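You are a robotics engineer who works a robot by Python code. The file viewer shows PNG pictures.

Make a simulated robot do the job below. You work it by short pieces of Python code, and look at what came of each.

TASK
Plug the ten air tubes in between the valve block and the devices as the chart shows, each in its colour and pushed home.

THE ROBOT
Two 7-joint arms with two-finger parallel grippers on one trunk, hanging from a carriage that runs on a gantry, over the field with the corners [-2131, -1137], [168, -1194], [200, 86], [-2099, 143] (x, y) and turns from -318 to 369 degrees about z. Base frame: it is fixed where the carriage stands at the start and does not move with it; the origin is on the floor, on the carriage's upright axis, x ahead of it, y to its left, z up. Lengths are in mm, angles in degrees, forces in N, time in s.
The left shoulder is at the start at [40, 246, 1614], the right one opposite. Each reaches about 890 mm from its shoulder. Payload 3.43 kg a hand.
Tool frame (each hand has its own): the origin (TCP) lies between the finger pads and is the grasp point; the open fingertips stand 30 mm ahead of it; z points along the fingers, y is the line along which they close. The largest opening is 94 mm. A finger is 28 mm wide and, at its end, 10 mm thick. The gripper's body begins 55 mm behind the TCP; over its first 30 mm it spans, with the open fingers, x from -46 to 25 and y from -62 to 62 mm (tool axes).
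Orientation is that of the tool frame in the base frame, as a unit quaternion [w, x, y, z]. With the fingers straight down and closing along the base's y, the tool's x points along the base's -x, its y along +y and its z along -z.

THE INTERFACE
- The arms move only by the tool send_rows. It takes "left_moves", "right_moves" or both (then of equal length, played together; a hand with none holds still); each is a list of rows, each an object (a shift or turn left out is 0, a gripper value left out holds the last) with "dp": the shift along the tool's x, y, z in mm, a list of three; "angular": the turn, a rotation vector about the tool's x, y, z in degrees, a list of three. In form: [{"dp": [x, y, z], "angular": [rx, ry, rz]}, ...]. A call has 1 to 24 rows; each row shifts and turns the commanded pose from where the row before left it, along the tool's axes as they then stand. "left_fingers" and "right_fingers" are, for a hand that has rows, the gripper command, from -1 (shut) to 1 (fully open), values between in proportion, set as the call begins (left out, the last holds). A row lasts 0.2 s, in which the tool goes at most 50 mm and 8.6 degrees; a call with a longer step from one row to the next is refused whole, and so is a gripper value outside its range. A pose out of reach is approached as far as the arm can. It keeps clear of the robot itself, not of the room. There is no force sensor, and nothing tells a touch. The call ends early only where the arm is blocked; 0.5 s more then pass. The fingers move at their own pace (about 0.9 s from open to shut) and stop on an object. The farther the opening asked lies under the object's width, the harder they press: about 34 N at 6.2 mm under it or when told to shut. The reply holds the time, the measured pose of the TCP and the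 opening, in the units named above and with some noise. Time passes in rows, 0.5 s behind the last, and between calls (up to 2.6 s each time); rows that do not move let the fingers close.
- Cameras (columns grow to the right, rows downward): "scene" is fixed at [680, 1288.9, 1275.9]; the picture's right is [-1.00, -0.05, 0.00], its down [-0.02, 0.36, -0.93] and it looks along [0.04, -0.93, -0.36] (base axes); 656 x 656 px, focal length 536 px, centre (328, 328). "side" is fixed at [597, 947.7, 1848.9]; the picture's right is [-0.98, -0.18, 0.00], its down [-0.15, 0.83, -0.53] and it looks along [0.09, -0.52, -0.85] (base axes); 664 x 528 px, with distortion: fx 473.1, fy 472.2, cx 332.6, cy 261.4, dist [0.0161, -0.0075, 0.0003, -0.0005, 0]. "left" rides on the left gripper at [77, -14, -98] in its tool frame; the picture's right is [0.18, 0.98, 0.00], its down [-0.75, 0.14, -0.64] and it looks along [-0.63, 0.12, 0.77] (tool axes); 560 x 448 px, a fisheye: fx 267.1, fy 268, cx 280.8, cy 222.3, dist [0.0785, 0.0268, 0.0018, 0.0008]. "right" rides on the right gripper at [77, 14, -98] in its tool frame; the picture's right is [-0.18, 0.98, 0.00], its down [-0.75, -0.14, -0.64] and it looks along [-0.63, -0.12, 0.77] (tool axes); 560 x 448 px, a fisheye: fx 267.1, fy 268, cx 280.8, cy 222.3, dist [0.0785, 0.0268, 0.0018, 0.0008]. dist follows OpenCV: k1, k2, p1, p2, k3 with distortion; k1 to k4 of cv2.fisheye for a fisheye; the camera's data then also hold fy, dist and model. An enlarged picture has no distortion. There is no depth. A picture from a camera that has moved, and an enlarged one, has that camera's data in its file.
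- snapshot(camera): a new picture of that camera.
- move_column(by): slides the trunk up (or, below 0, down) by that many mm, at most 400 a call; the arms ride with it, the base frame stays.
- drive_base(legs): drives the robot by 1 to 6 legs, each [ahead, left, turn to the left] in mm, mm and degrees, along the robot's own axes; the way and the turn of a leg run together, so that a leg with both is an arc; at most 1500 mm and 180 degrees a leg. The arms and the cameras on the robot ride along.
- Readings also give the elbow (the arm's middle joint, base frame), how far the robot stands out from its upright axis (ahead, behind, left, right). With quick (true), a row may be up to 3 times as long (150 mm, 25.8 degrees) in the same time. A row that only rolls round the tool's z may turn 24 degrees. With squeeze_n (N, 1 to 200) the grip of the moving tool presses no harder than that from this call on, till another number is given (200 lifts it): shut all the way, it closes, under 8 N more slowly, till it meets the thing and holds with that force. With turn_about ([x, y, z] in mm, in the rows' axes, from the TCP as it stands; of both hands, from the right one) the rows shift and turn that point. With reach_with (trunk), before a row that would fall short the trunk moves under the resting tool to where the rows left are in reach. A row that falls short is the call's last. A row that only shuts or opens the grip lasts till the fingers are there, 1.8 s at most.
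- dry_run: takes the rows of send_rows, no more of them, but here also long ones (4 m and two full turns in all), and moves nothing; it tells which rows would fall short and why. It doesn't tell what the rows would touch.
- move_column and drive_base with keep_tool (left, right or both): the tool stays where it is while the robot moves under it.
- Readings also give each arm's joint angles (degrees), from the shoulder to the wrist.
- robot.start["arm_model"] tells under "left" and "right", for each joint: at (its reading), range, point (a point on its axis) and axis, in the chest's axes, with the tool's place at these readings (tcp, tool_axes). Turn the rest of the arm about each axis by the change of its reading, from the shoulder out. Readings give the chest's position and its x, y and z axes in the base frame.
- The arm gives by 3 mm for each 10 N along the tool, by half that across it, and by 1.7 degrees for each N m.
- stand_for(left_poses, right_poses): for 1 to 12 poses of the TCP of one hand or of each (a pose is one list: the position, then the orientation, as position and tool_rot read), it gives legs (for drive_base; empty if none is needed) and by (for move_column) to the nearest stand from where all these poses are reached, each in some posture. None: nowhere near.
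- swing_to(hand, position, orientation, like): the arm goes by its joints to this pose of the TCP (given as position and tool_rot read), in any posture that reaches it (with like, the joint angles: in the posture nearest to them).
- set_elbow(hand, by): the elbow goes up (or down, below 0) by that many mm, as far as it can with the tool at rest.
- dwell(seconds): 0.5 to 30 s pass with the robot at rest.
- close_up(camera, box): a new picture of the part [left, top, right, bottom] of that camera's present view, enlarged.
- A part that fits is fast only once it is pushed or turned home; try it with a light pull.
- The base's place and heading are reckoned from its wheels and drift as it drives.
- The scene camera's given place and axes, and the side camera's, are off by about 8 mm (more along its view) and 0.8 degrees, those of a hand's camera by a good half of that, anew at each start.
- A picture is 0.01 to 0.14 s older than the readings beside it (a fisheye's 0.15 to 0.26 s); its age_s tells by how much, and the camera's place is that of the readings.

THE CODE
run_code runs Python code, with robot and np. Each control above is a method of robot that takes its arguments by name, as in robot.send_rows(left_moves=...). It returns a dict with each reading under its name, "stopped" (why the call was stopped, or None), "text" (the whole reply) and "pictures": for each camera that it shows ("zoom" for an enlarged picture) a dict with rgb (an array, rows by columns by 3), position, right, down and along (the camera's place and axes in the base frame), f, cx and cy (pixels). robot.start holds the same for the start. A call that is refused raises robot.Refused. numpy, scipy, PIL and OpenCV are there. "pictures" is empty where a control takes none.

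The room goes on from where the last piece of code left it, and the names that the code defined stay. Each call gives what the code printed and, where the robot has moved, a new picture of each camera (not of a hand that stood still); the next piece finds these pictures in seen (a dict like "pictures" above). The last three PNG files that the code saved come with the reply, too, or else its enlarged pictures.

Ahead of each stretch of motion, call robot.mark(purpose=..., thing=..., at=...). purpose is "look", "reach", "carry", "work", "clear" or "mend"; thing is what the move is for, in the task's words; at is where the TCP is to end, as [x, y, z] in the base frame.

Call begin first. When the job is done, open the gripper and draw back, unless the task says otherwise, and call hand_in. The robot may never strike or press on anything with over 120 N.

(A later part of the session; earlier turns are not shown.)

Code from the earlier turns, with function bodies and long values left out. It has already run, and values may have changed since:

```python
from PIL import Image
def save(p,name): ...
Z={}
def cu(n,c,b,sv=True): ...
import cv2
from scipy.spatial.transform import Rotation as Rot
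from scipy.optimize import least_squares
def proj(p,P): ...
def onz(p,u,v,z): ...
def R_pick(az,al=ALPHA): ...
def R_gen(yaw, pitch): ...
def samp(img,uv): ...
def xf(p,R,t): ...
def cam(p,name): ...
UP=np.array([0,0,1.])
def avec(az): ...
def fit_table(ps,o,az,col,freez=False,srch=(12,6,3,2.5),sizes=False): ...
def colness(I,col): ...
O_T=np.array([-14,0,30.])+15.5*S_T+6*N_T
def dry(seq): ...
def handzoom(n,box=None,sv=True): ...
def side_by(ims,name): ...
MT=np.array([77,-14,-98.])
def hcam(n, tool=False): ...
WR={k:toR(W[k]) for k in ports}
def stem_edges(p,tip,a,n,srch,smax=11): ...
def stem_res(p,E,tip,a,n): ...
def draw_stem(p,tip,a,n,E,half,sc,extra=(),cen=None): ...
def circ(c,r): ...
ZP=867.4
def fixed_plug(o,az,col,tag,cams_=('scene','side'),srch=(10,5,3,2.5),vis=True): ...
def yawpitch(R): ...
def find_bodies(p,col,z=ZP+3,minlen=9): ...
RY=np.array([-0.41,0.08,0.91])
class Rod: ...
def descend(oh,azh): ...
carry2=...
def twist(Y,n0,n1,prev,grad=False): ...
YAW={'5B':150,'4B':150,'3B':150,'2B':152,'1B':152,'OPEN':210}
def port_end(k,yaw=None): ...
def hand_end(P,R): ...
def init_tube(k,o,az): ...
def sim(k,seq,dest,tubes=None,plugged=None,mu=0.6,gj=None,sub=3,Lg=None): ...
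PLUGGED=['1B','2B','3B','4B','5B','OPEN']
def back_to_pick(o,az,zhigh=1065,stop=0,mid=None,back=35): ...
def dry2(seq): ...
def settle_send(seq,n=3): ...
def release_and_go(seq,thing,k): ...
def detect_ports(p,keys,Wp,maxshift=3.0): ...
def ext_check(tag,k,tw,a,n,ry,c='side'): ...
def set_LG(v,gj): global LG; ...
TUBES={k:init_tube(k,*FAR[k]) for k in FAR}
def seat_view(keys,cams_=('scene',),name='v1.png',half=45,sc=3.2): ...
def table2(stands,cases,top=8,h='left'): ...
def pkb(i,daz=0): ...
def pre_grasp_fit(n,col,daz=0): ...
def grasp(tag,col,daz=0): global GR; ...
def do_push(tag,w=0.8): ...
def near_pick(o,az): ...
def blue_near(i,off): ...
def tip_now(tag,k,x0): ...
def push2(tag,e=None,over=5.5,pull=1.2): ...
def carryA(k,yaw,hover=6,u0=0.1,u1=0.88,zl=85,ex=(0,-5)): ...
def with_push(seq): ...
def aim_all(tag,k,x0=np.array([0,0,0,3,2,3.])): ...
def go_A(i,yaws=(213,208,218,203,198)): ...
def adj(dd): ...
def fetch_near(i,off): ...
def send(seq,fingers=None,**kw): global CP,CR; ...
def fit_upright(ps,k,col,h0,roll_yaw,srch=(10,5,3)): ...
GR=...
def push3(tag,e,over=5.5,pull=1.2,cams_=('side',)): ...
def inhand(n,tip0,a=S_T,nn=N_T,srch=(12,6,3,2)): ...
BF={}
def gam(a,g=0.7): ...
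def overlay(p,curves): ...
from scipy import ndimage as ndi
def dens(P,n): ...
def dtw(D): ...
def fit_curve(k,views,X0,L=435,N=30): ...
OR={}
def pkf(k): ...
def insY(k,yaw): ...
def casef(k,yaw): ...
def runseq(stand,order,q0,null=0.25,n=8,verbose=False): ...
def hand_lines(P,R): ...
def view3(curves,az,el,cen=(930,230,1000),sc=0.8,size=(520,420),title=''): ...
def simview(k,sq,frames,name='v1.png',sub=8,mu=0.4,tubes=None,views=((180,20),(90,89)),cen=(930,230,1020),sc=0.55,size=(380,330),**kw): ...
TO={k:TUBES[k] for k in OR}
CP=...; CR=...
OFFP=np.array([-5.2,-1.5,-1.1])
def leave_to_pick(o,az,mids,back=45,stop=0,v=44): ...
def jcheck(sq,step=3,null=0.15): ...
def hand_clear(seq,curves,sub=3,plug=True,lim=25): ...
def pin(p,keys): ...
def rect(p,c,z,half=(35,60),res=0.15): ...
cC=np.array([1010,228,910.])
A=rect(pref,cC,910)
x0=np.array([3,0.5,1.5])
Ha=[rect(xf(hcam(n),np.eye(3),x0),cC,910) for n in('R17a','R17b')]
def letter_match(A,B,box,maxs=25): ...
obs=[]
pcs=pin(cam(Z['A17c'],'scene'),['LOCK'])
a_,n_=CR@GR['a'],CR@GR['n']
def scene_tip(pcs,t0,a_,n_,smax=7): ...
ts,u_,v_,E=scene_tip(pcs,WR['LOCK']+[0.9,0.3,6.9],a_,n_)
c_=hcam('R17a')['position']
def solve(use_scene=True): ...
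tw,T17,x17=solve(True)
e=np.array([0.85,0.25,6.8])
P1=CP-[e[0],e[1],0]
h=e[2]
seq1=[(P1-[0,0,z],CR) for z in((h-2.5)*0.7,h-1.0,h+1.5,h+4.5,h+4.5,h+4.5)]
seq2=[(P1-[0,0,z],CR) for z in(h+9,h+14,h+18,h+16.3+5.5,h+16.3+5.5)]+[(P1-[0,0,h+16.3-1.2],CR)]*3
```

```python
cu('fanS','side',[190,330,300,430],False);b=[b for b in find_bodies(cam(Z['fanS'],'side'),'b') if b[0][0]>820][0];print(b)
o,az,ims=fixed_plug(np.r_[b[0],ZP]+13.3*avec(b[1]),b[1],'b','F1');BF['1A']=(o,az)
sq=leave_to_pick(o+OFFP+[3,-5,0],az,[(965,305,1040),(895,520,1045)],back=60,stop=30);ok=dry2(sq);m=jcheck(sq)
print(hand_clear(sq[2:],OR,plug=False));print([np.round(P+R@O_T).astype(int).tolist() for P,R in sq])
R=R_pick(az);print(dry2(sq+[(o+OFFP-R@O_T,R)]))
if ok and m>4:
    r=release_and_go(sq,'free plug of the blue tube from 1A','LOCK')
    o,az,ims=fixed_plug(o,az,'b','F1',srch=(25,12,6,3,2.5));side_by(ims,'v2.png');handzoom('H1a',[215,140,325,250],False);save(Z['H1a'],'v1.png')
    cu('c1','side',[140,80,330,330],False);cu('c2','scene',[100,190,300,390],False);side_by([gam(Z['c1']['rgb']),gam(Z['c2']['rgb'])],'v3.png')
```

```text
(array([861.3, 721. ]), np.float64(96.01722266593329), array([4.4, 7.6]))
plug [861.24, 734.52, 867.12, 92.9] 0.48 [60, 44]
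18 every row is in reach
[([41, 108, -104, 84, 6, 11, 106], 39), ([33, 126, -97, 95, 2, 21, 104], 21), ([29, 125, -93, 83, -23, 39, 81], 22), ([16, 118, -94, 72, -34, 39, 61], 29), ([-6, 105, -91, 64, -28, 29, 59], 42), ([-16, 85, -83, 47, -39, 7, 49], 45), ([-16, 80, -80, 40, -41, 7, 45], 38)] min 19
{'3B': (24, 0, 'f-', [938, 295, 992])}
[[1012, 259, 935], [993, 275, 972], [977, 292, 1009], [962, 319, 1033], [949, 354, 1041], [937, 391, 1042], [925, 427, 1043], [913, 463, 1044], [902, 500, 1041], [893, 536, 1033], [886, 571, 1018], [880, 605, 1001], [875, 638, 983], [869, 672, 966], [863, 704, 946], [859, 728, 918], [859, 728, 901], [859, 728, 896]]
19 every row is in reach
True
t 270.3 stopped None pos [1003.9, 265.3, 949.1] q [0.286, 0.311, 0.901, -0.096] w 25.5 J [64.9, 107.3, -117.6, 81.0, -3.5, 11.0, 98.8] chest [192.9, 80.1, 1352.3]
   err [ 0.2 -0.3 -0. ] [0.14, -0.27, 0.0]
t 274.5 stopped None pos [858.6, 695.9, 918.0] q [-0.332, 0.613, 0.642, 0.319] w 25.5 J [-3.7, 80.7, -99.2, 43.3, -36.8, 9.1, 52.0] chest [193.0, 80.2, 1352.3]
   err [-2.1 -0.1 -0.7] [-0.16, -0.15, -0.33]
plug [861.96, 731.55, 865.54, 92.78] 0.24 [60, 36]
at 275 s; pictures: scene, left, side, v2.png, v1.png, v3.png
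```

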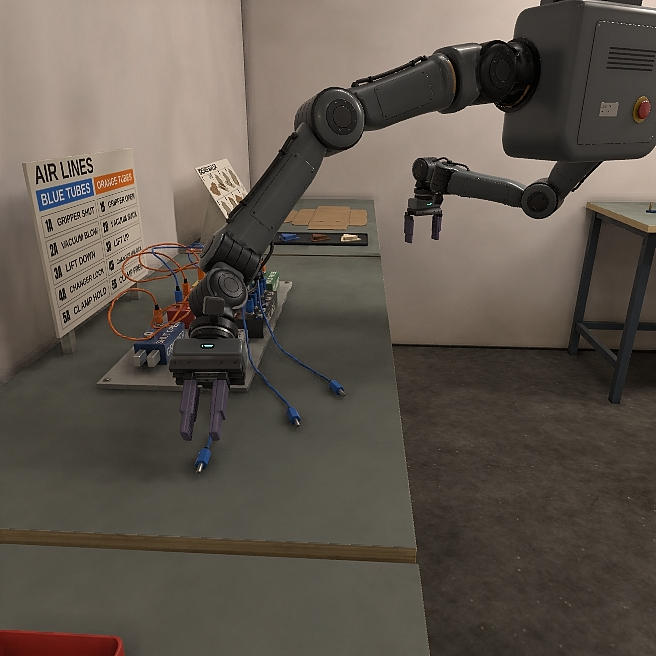

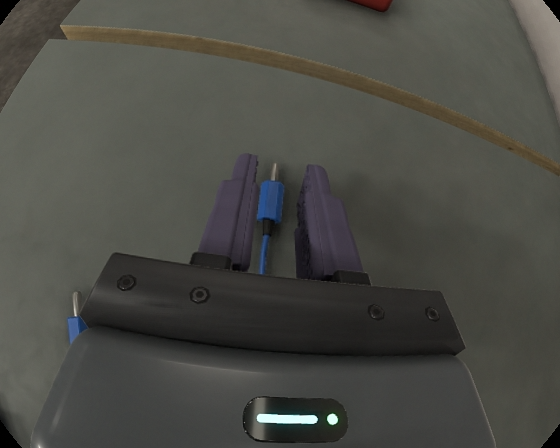

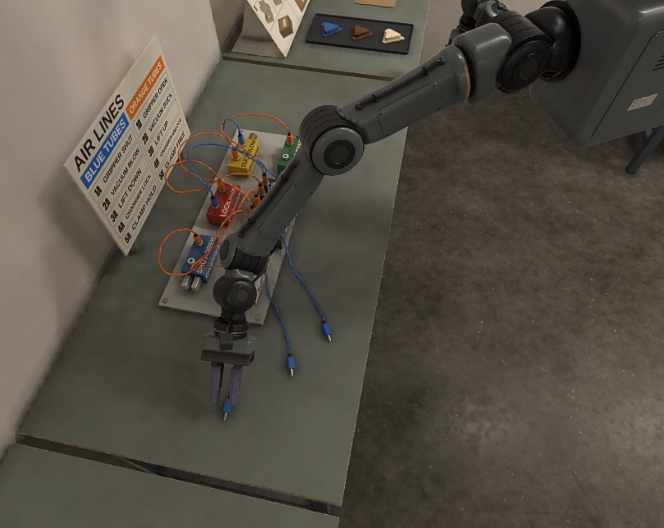

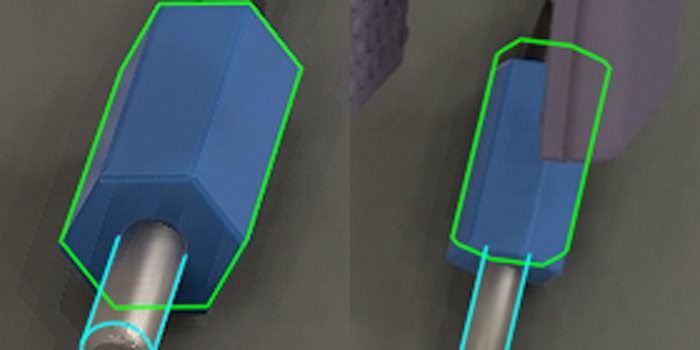

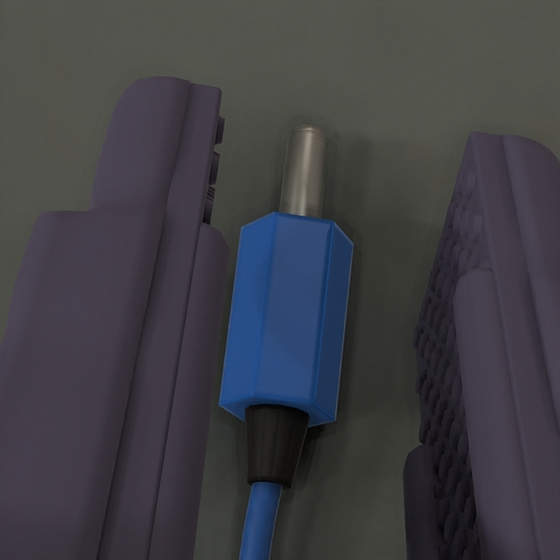

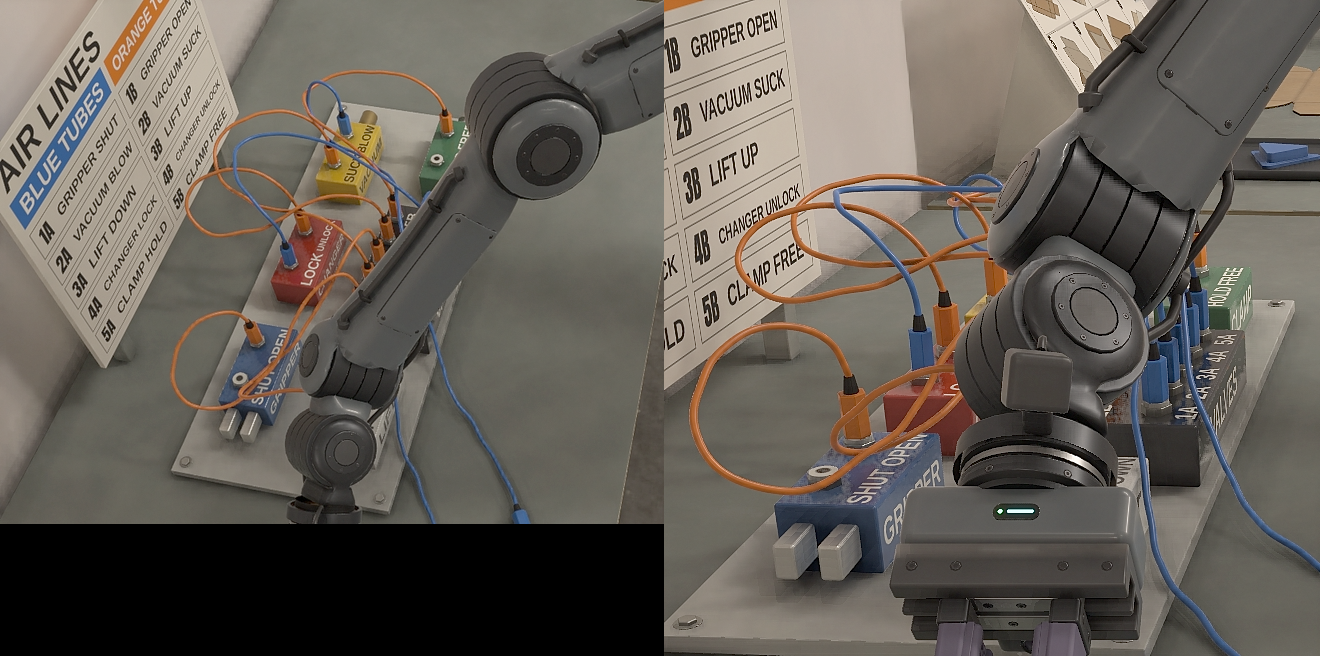

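```python
o,az=BF['1A'];p=hcam('H1a')
x,Es,e=fit_table([p],onz(p,304,215,ZP)-[0,1,0],az,'b',srch=(8,5,3,2.5));xz,Es2,e2=fit_table([p],x[:3],x[3],'b',freez=True,srch=(3,2.5));print(x[:4],e,xz[:4],e2,x[:3]-o)
if e<0.45:
    oh=x[:3].copy();oh[2]=ZP-0.2;oh[0]-=1.0
    r=descend(oh,x[3]);handzoom('P18a',sv=False);ot=pre_grasp_fit('P18a','b');save(Z['P18a'],'v1.png')
```

```text
[857.4 737.4 867.4  93.3] 0.18156144802700797 [857.4 737.5 867.   93.3] 0.031818230042187146 [-3.8  2.9  0.3]
t 275.8 stopped None pos [856.3, 705.0, 887.9] q [-0.334, 0.609, 0.646, 0.316] w 25.6 J [-6.1, 70.9, -100.7, 28.5, -35.7, 15.7, 52.3] chest [193.0, 80.1, 1352.3]
   err [-2.  -0.4 -2. ] [-0.24, -0.1, 0.02]
before grip: s,n,y [-0.09, 0.33, 0.04] yaw -0.16 e 0.21 93
at 276 s; pictures: scene, left, side, v1.png
```

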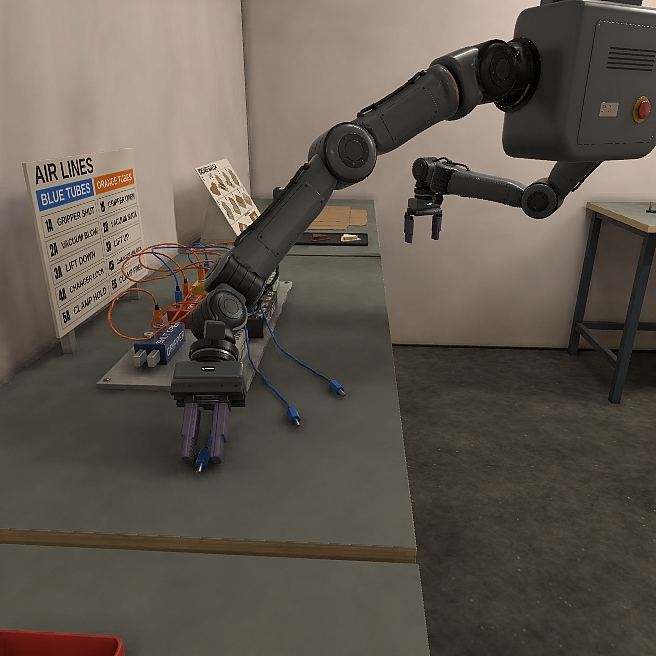

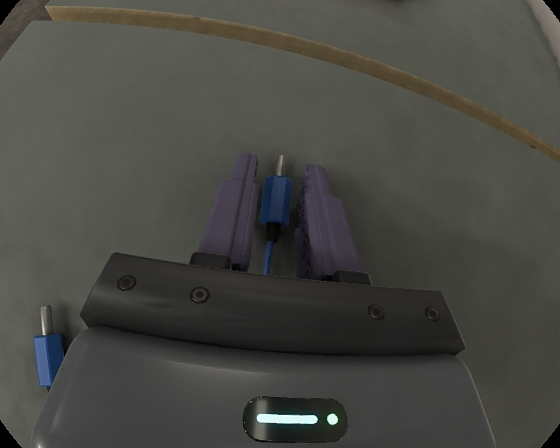

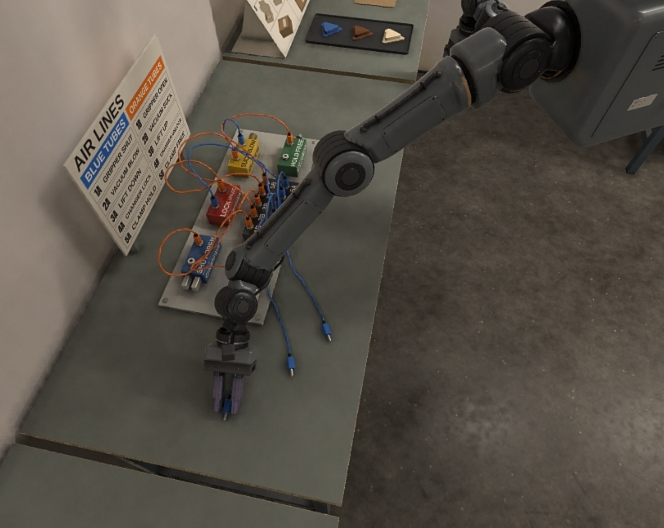

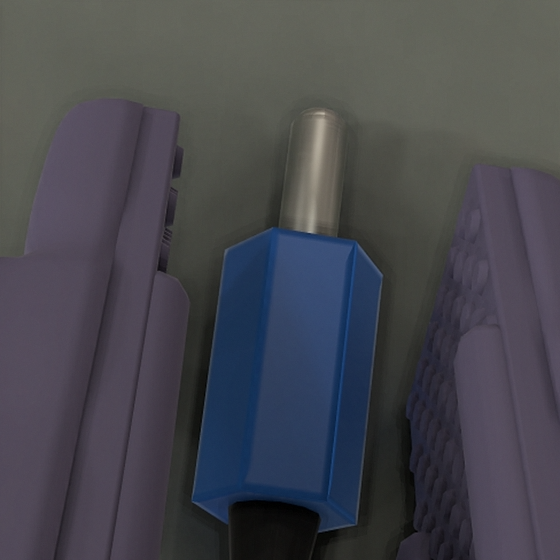

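```python
im=grasp('P18','b');GR['tip']=GR['tip']-0.3*RY;print(GR)
cu('o1','side',[145,195,275,310],False);cu('o2','scene',[95,270,225,400],False)
pS,pC=cam(Z['o1'],'side'),cam(Z['o2'],'scene');side_by([overlay(p,[OR['1B'],OR['3B']]) for p in(pS,pC)],'v2.png')
def sight(k,yaw,hov,curves):
    R=R_gen(yaw,-35);P=WR[k]+[0,0,15.5+hov]-R@O_T;c=P+R@MT;out=[]
    for tgt in(WR[k],WR[k]+[0,0,hov+5]):
        d=tgt-c;L=np.linalg.norm(d);d/=L;best=99
        for X in curves:
            X=dens(X,300);t=(X-c)@d;m=(t>5)&(t<L)
            if m.any(): best=min(best,((np.linalg.norm(X-c-t[:,None]*d,axis=1)-2)*L/np.maximum(t,1))[m].min())
        out.append(round(best,1))
    return out
UPplug=np.array([WR['UP']+[0,0,z] for z in(0,12,24,36)])
for yaw in range(120,216,10):
    R=R_gen(yaw,-35);s_=[(WR['SHUT']+[0,0,z]-R@O_T,R) for z in(45,22,0)];print(yaw,sight('SHUT',yaw,7,[OR['1B'],OR['3B']]),hand_clear(s_,{**OR,'UP':UPplug},lim=40))
```

```text
before grip: s,n,y [-0.09, 0.33, 0.04] yaw -0.16 e 0.21 93
t 276.6 stopped None pos [858.3, 706.1, 889.0] q [-0.334, 0.609, 0.647, 0.316] w 14.5 J [-6.1, 70.6, -100.9, 27.8, -35.8, 16.1, 52.1] chest [193.0, 80.2, 1352.3]
   err [ 0.   0.7 -0.9] [-0.27, -0.14, 0.09]
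stem in hand [8.12, -1.0, 50.78] moved [-1.28, -0.55] 0.32 21 score 7
{'tip': array([ 8.2, -1. , 50.5]), 'a': array([ 0.6, -0. ,  0.8]), 'n': array([ 0.8, -0. , -0.6]), 'col': 'b', 'w': 14.5}
120 [np.float64(1.4), np.float64(1.4)] {'3B': (-9, 1, 'body', [973, 475, 991]), '1B': (-1, 1, 'f-', [995, 440, 937])}
130 [np.float64(-1.5), np.float64(6.0)] {'3B': (-7, 1, 'body', [976, 475, 990]), '1B': (0, 1, 'f-', [991, 435, 940])}
140 [np.float64(-2.0), np.float64(7.8)] {'3B': (-7, 1, 'body', [976, 475, 990]), '1B': (1, 1, 'f-', [987, 429, 943]), 'UP': (37, 1, 'cam', [900, 457, 955])}
150 [np.float64(-1.3), np.float64(-6.8)] {'3B': (-8, 1, 'body', [976, 475, 990]), '1B': (2, 1, 'f-', [983, 423, 945]), 'UP': (25, 1, 'cam', [900, 457, 955])}
160 [np.float64(-0.4), np.float64(9.6)] {'3B': (-9, 1, 'body', [969, 475, 993]), '1B': (2, 1, 'f+', [1010, 455, 931]), 'UP': (23, 1, 'cam', [900, 457, 955])}
170 [np.float64(0.2), np.float64(10.3)] {'3B': (-9, 1, 'body', [962, 475, 995]), '1B': (0, 1, 'f+', [1004, 450, 933]), 'UP': (23, 1, 'cam', [900, 457, 955])}
180 [np.float64(-0.1), np.float64(10.1)] {'3B': (-2, 1, 'f+', [996, 441, 942]), '1B': (0, 1, 'f+', [999, 445, 935]), 'UP': (37, 1, 'cam', [900, 457, 955])}
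190 [np.float64(-0.2), np.float64(9.9)] {'3B': (-2, 1, 'f+', [994, 438, 941]), '1B': (0, 1, 'f+', [995, 440, 937])}
200 [np.float64(0.7), np.float64(10.8)] {'3B': (-2, 1, 'f+', [991, 432, 942]), '1B': (0, 1, 'f+', [989, 432, 941])}
210 [np.float64(3.6), np.float64(13.5)] {'3B': (0, 1, 'f+', [987, 425, 943]), '1B': (2, 1, 'f+', [983, 423, 945])}
at 277 s; pictures: scene, left, side, v2.png
```

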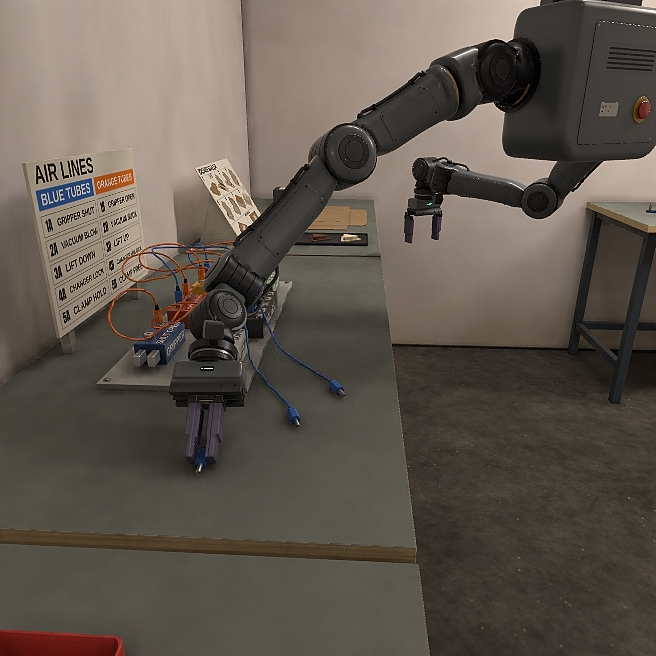

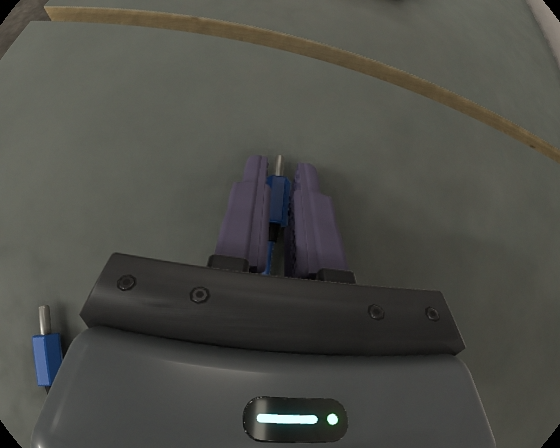

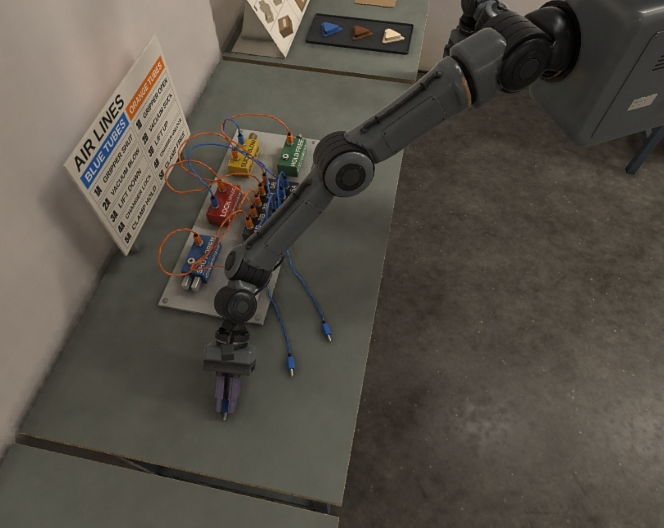

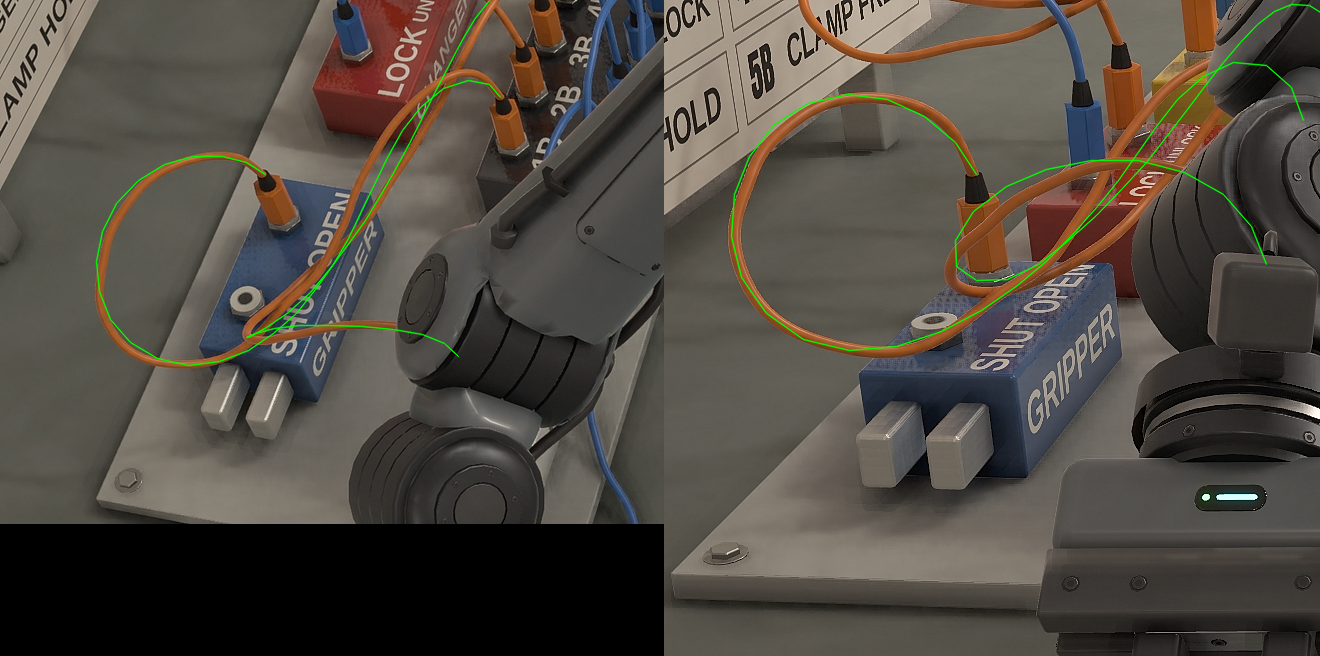

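```python
tip,a,nn,im2=inhand('P18b',GR['tip']+0.8*GR['a'],GR['a'],GR['n'],srch=(5,3,2));side_by([im,im2],'v2.png')
SH=np.array([3.2,0.8,1.5])
via1=[(880,620,1010),(935,510,1120),(1005,440,1070)]
sq=carry2('SHUT',160,via1,hover=7,rad=70,above=50,u1=0.78,v=38);ok=dry2(with_push(sq));m=jcheck(with_push(sq))
print(hand_clear(sq,OR))
for i,(P,R) in enumerate(sq): print(i,np.round(P+R@O_T),np.round(yawpitch(R)),round(np.linalg.norm(hand_end(P,R)[0]-port_end('1A')[0])))
TUBES['1A']=init_tube('1A',*BF['1A'])
rd1=simview('1A',[(CP,CR)]+sq,[6,9,12,len(sq)-1],'v1.png',tubes={**TO,'1A':TUBES['1A']},cen=(930,400,1020))
```

```text
stem in hand [8.25, -1.04, 50.52] moved [-0.78, 0.0] 0.19 18 score 7
23 every row is in reach
[([-13, 76, -84, 34, -41, 9, 45], 32), ([-17, 97, -92, 52, -21, 34, 65], 49), ([4, 109, -106, 59, -9, 49, 79], 38), ([34, 122, -101, 61, -37, 50, 69], 25), ([60, 130, -93, 71, -47, 33, 78], 17), ([84, 130, -105, 78, -37, 13, 85], 17), ([106, 127, -119, 67, -38, 8, 74], 20), ([119, 129, -120, 62, -44, 3, 63], 18), ([122, 130, -120, 61, -45, 1, 60], 17)] min 14
{'3B': (5, 18, 'body', [966, 475, 994]), '1B': (11, 18, 'f+', [1010, 455, 931])}
0 [857. 734. 886.] [93. 55.] 401
1 [858. 727. 917.] [98. 49.] 390
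2 [862. 710. 942.] [102.  43.] 372
3 [867. 688. 962.] [107.  36.] 352
4 [872. 663. 980.] [112.  30.] 332
5 [878. 639. 998.] [117.  24.] 315
6 [ 886.  616. 1017.] [121.  17.] 302
7 [ 895.  593. 1037.] [126.  11.] 293
8 [ 905.  572. 1057.] [131.   4.] 289
9 [ 915.  552. 1077.] [136.  -2.] 287
10 [ 928.  529. 1094.] [140.  -9.] 285
11 [ 945.  505. 1102.] [145. -15.] 280
12 [ 965.  482. 1097.] [150. -21.] 270
13 [ 984.  462. 1082.] [155. -28.] 257
14 [1001.  446. 1063.] [159. -34.] 243
15 [1015.  433. 1031.] [160. -35.] 227
16 [1024.  426.  995.] [160. -35.] 213
17 [1027.  423.  957.] [160. -35.] 203
18 [1027.  423.  942.] [160. -35.] 201
19 [1027.  423.  938.] [160. -35.] 200
T 441 tw -44 21 [[868, 303, 955], [883, 300, 983], [912, 294, 995], [944, 287, 995], [975, 281, 989], [1007, 278, 981], [1039, 280, 978], [1069, 292, 981], [1091, 313, 990], [1098, 343, 1002], [1090, 373, 1009], [1070, 398, 1007], [1047, 415, 992], [1031, 423, 965]]
at 277 s; pictures: scene, side, v2.png, v1.png
```

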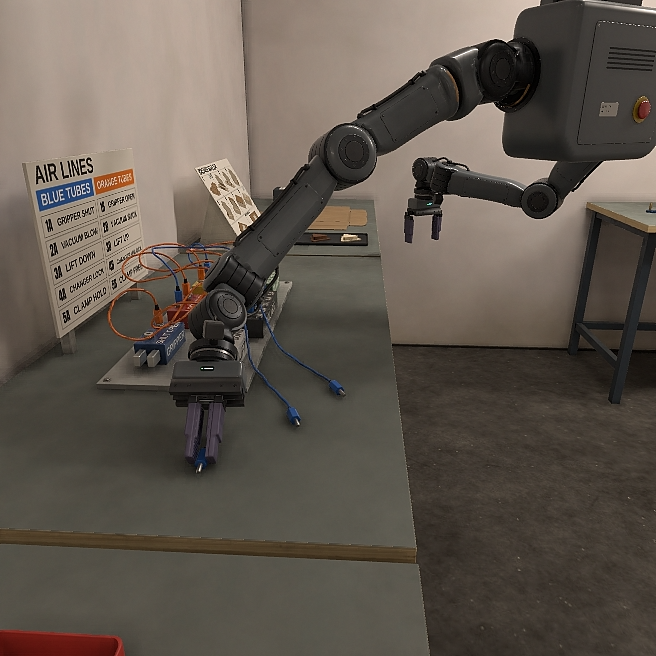

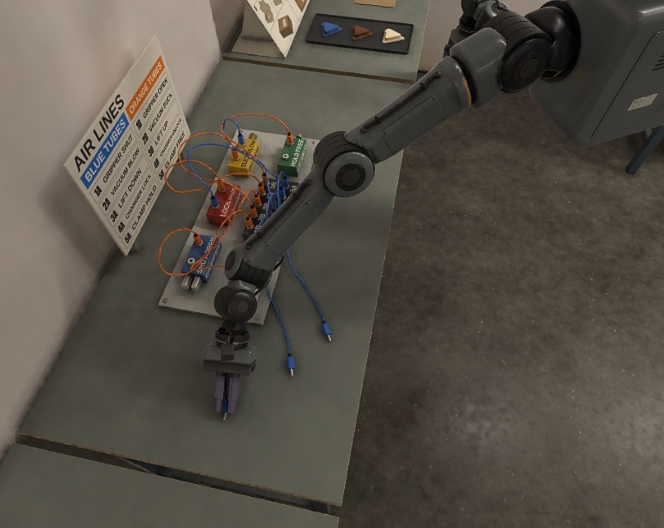

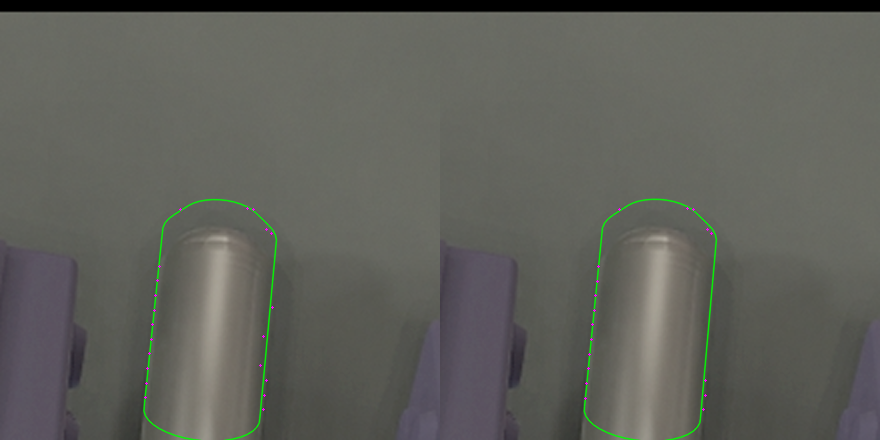

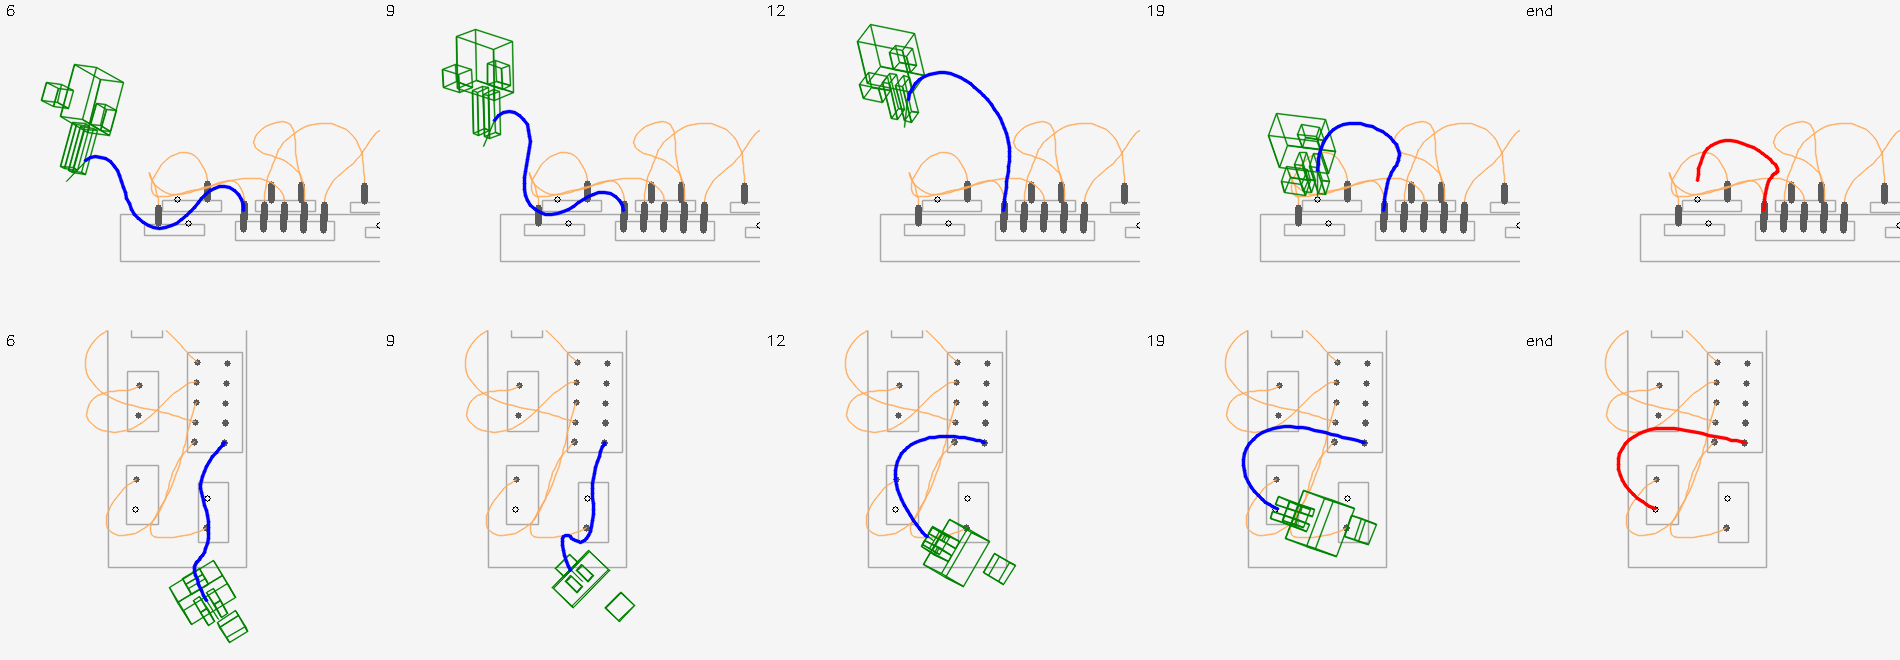

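```python
tip,a,nn,im2=inhand('P18b',GR['tip']-1.45*GR['a'],GR['a'],GR['n'],srch=(4,3,2));Image.fromarray(im2).save('v3.png');GR['tip']=tip
via1=[(860,630,1035),(895,520,1145),(1003,440,1075)]
sq=carry2('SHUT',160,via1,hover=7,rad=70,above=50,u1=0.8,v=38);ok=dry2(with_push(sq));m=jcheck(with_push(sq))
print([round(np.linalg.norm(hand_end(P,R)[0]-port_end('1A')[0])) for P,R in sq])
rd,held,hist,tm=sim('1A',[(CP,CR)]+sq,'SHUT',tubes={**TO,'1A':TUBES['1A']},sub=6,mu=0.4);print('tension',tm)
if ok and m>4 and tm<600:
    robot.mark(purpose='carry',thing='blue plug from 1A to GRIPPER SHUT',at=sq[-1][0].tolist())
    r=settle_send(sq,3)
    cu('c3','side',[140,140,300,320],False);cu('c4','scene',[90,220,260,390],False);side_by([gam(Z['c3']['rgb']),gam(Z['c4']['rgb'])],'v2.png')
    G0=GR['tip'].copy();aim_all('A18','SHUT',x0=np.array([0,0,0,3.2,0.8,1.5]))
```

```text
stem in hand [7.08, -0.98, 48.84] moved [-0.58, 0.02] 0.21 34 score 20
23 every row is in reach
[([-14, 76, -84, 35, -40, 9, 45], 33), ([-16, 100, -94, 57, -19, 33, 66], 47), ([6, 115, -106, 66, -13, 47, 74], 32), ([34, 129, -97, 69, -42, 48, 66], 18), ([59, 132, -92, 75, -47, 32, 78], 15), ([84, 130, -105, 78, -36, 13, 86], 17), ([107, 127, -119, 67, -38, 7, 73], 20), ([120, 130, -120, 62, -44, 2, 63], 17), ([123, 130, -120, 60, -45, 1, 60], 17)] min 14
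[401, 389, 372, 354, 337, 323, 312, 305, 302, 299, 291, 279, 266, 254, 240, 225, 212, 203, 201, 200]
tension 590.0598871034327
t 281.3 stopped None pos [1005.9, 429.5, 968.5] q [0.296, 0.165, 0.939, -0.052] w 14.5 J [68.7, 114.0, -128.2, 70.5, 0.9, 16.6, 109.9] chest [192.5, 81.4, 1354.2]
   err [ 0.4 -1.2  0.2] [0.0, 0.01, 0.07]
stem in hand [7.43, -0.63, 49.35] moved [0.62, 0.35] 0.18 42 score 24
locate [[], [], [], []] [0.0, 0.0, 0.0, -0.0, 0.0, 0.0] rms px nan
TCP shift [-0.  0.  0.] axis [-0.004, -0.015, -1.0]
tip - port (hand) [-3.15, -0.7, 4.88]
scene: depth -1.35 res 1.23 21 tip - port (both) [-4.28, -0.39, 5.55]
no ports for pin
at 281 s; pictures: scene, left, side, v3.png, v2.png, v1.png
```

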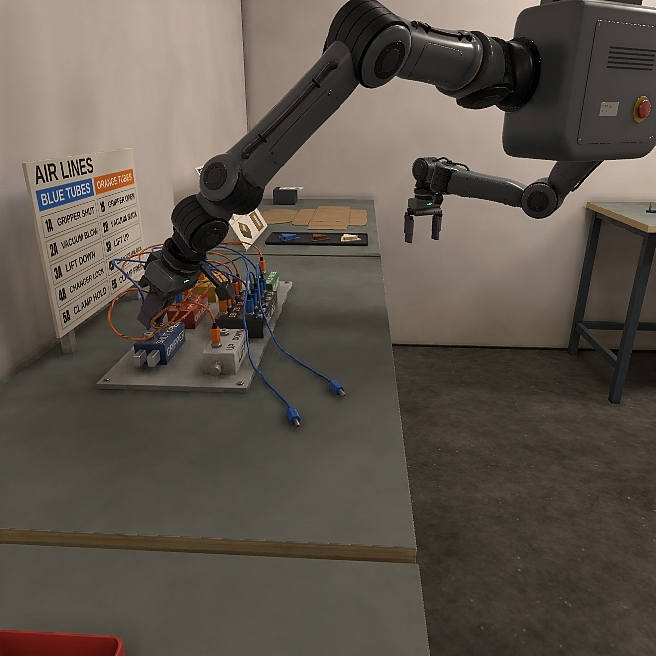

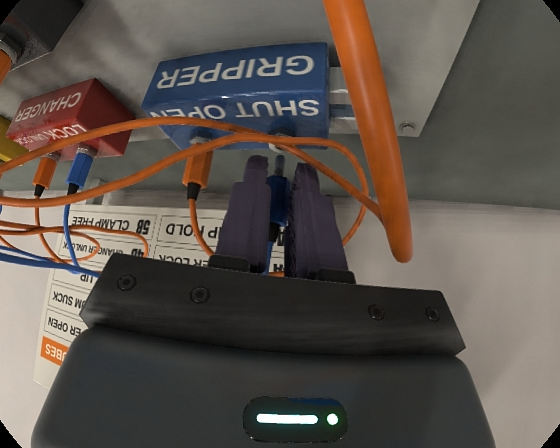

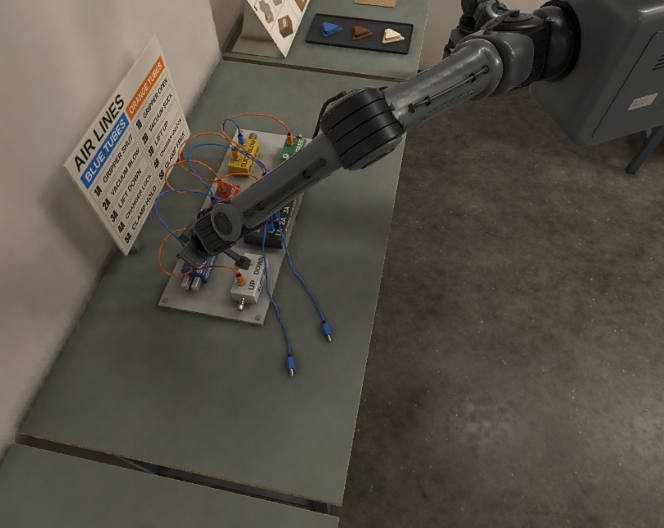

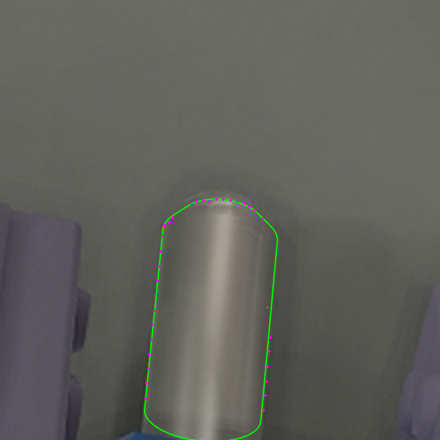

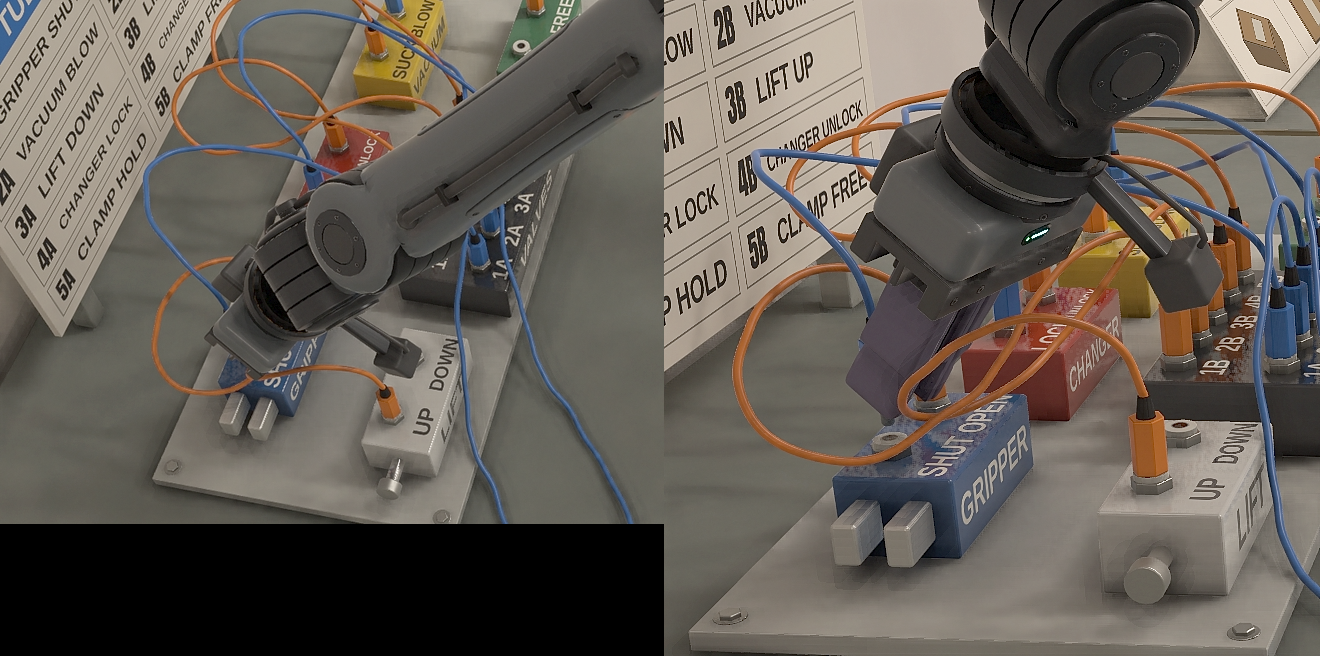

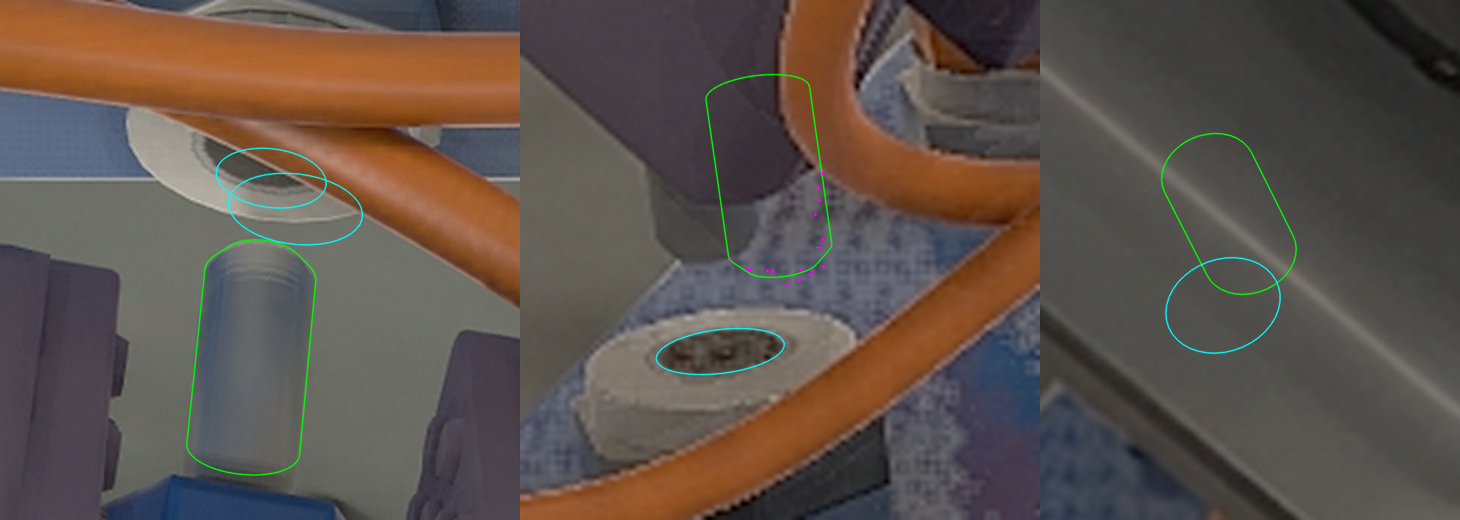

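```python
def part_port(p,c0,radii=(3.66,7.8),srch=(1.2,0.6,0.5)):
    c=np.array(c0,float);om=ndi.binary_dilation(colness(p['rgb'],'o')>0.35,iterations=4).astype(np.uint8)*255;om=np.dstack([om]*3)
    for s in srch:
        pts=[]
        for ri,r0 in enumerate(radii):
            for th in np.radians(np.arange(0,360,6)):
                d=np.array([np.cos(th),np.sin(th),0]);rr=r0+np.linspace(-s,s,41);uv=proj(p,c+rr[:,None]*d)
                if samp(om,uv[None]).max()>0: continue
                g=samp(p['rgb'],uv[None])[0].mean(-1);dg=np.gradient(ndi.gaussian_filter1d(g,1.5))*(1 if ri==0 else -1);i=dg.argmax()
                if 1<i<39 and dg[i]*41/(2*s)>25: pts.append([*(c+rr[i]*d)[:2],ri])
        pts=np.array(pts);so=least_squares(lambda x:np.r_[np.linalg.norm(pts[:,:2]-x[:2],axis=1)-np.where(pts[:,2]==0,radii[0],x[2]),(x[2]-radii[1])*0.5],[c[0],c[1],radii[1]],loss='cauchy',f_scale=0.12);c[:2]=so.x[:2]
    print('part port',len(pts),'r',round(so.x[2],2),'res',round(float(np.median(np.abs(so.fun))),3));return c,pts
def combine(tag,k,uv_port,ts,u_,v_,x0,zs=1.5):
    c_=hcam(tag+'a')['position']
    def TT(x): R=Rot.from_rotvec(np.radians(x[:3])).as_matrix();return R,c_-R@c_+x[3:6]
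    def tipw(x): R,t=TT(x);return R@(CP+CR@(GR['tip']+x[6]*RY))+t
    def f(x,us):
        r=[(proj(xf(hcam(tag+'a'),*TT(x)),WR[k])[0]-uv_port)/0.8,x[:3]/0.25,(x[3:6]-x0)/[3,3,zs],[x[6]/0.7]]
        if us: r.append([(tipw(x)-ts)@u_/0.15,(tipw(x)-ts)@v_/0.25])
        return np.concatenate(r)
    for us in(0,1):
        so=least_squares(f,np.r_[0,0,0,x0,0],args=(us,));print(np.round(so.x,2).tolist(),'res',np.round(so.fun[[0,1,-2,-1]],1).tolist(),'tip',np.round(tipw(so.x)-WR[k],2).tolist())
    return tipw(so.x),TT(so.x),so.x
k='SHUT';x0=np.array([3.3,-0.3,1.2]);ph=xf(hcam('A18a'),np.eye(3),x0)
c,pts=part_port(ph,WR[k]+[0,-0.3,0]);print(c-WR[k]);uvp=proj(ph,c)[0]
pcs=pin(cam(Z['A18c'],'scene'),[k]);a_,n_=CR@GR['a'],CR@GR['n']
ts,u_,v_,E=scene_tip(pcs,WR[k]+[0.3,-0.5,6.0],a_,n_,smax=3);print('scene tip',ts-WR[k])
tw,T18,x18=combine('A18',k,uvp,ts,u_,v_,x0)
side_by([draw_stem(xf(hcam('A18a'),*T18),tw,a_,n_,[],130,2,[circ(WR[k],3.66),circ(WR[k],7.8),circ(tw*[1,1,0]+[0,0,918.7],2.95)]),draw_stem(pcs,tw,a_,n_,E,52,5,[circ(WR[k],3.66)])],'v1.png')
```

```text
part port 38 r 7.43 res 0.068
[-0.9 -1.   0. ]
scene stem res 0.12 24
scene tip [ 0.  -0.7  6.3]
[0.01, -0.01, 0.02, 3.88, 0.71, 1.32, 0.0] res [0.0, 0.0, 0.1, 0.0] tip [0.77, 0.07, 6.24]
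[-0.0, -0.05, 0.02, 2.83, 0.99, 1.83, -0.13] res [-0.0, 0.3, -0.2, -0.7] tip [-0.34, 0.37, 6.9]
at 281 s; pictures: v1.png
```

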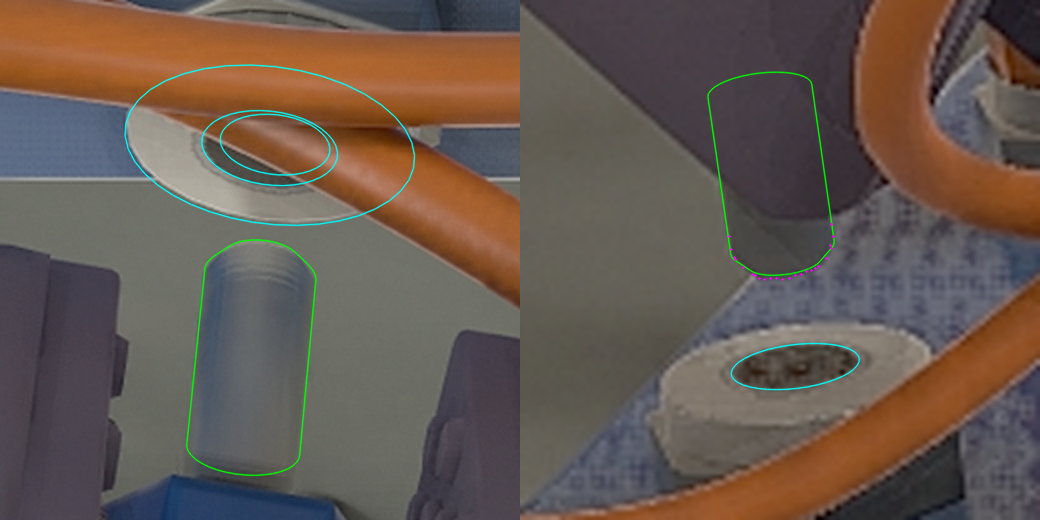

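```python
def push4(tag,k,e,over=5.5,pull=1.2,cams_=('scene',)):
    P1=CP-[e[0],e[1],0];h=e[2]
    seq=[(P1-[0,0,z],CR) for z in[max(h-2.5,0)*0.7,h-1.0,h+2,h+7,h+12,h+16,h+19,h+16.3+over,h+16.3+over]]+[(P1-[0,0,h+16.3-pull],CR)]*3
    if not dry(seq): raise RuntimeError('push out of reach')
    robot.mark(purpose='work',thing='push the plug home in '+k,at=(P1-[0,0,h+16.3]).tolist())
    r=send(seq);handzoom(tag+'a',sv=False);seat_view([k],cams_,'v2.png',half=52,sc=5/len(cams_));side_by([gam(Z[tag+'a']['rgb'],0.8),np.array(Image.open('v2.png'))],'v2.png')
    YAW[k]=yawpitch(CR)[0];PLUGGED.append(k)
push4('S18','SHUT',np.array([-0.3,0.3,6.8]))
cu('c3','side',[140,140,300,320],False);cu('c4','scene',[90,220,260,390],False);side_by([gam(Z['c3']['rgb']),gam(Z['c4']['rgb'])],'v1.png')
```

```text
12 every row is in reach
t 283.8 stopped None pos [1006.1, 429.9, 945.3] q [0.296, 0.165, 0.939, -0.053] w 14.5 J [73.8, 111.4, -135.8, 67.3, 3.9, 16.5, 111.1] chest [192.5, 81.2, 1354.1]
   err [ 0.3 -0.5 -1.1] [-0.1, 0.03, 0.03]
at 284 s; pictures: scene, left, side, v2.png, v1.png
```

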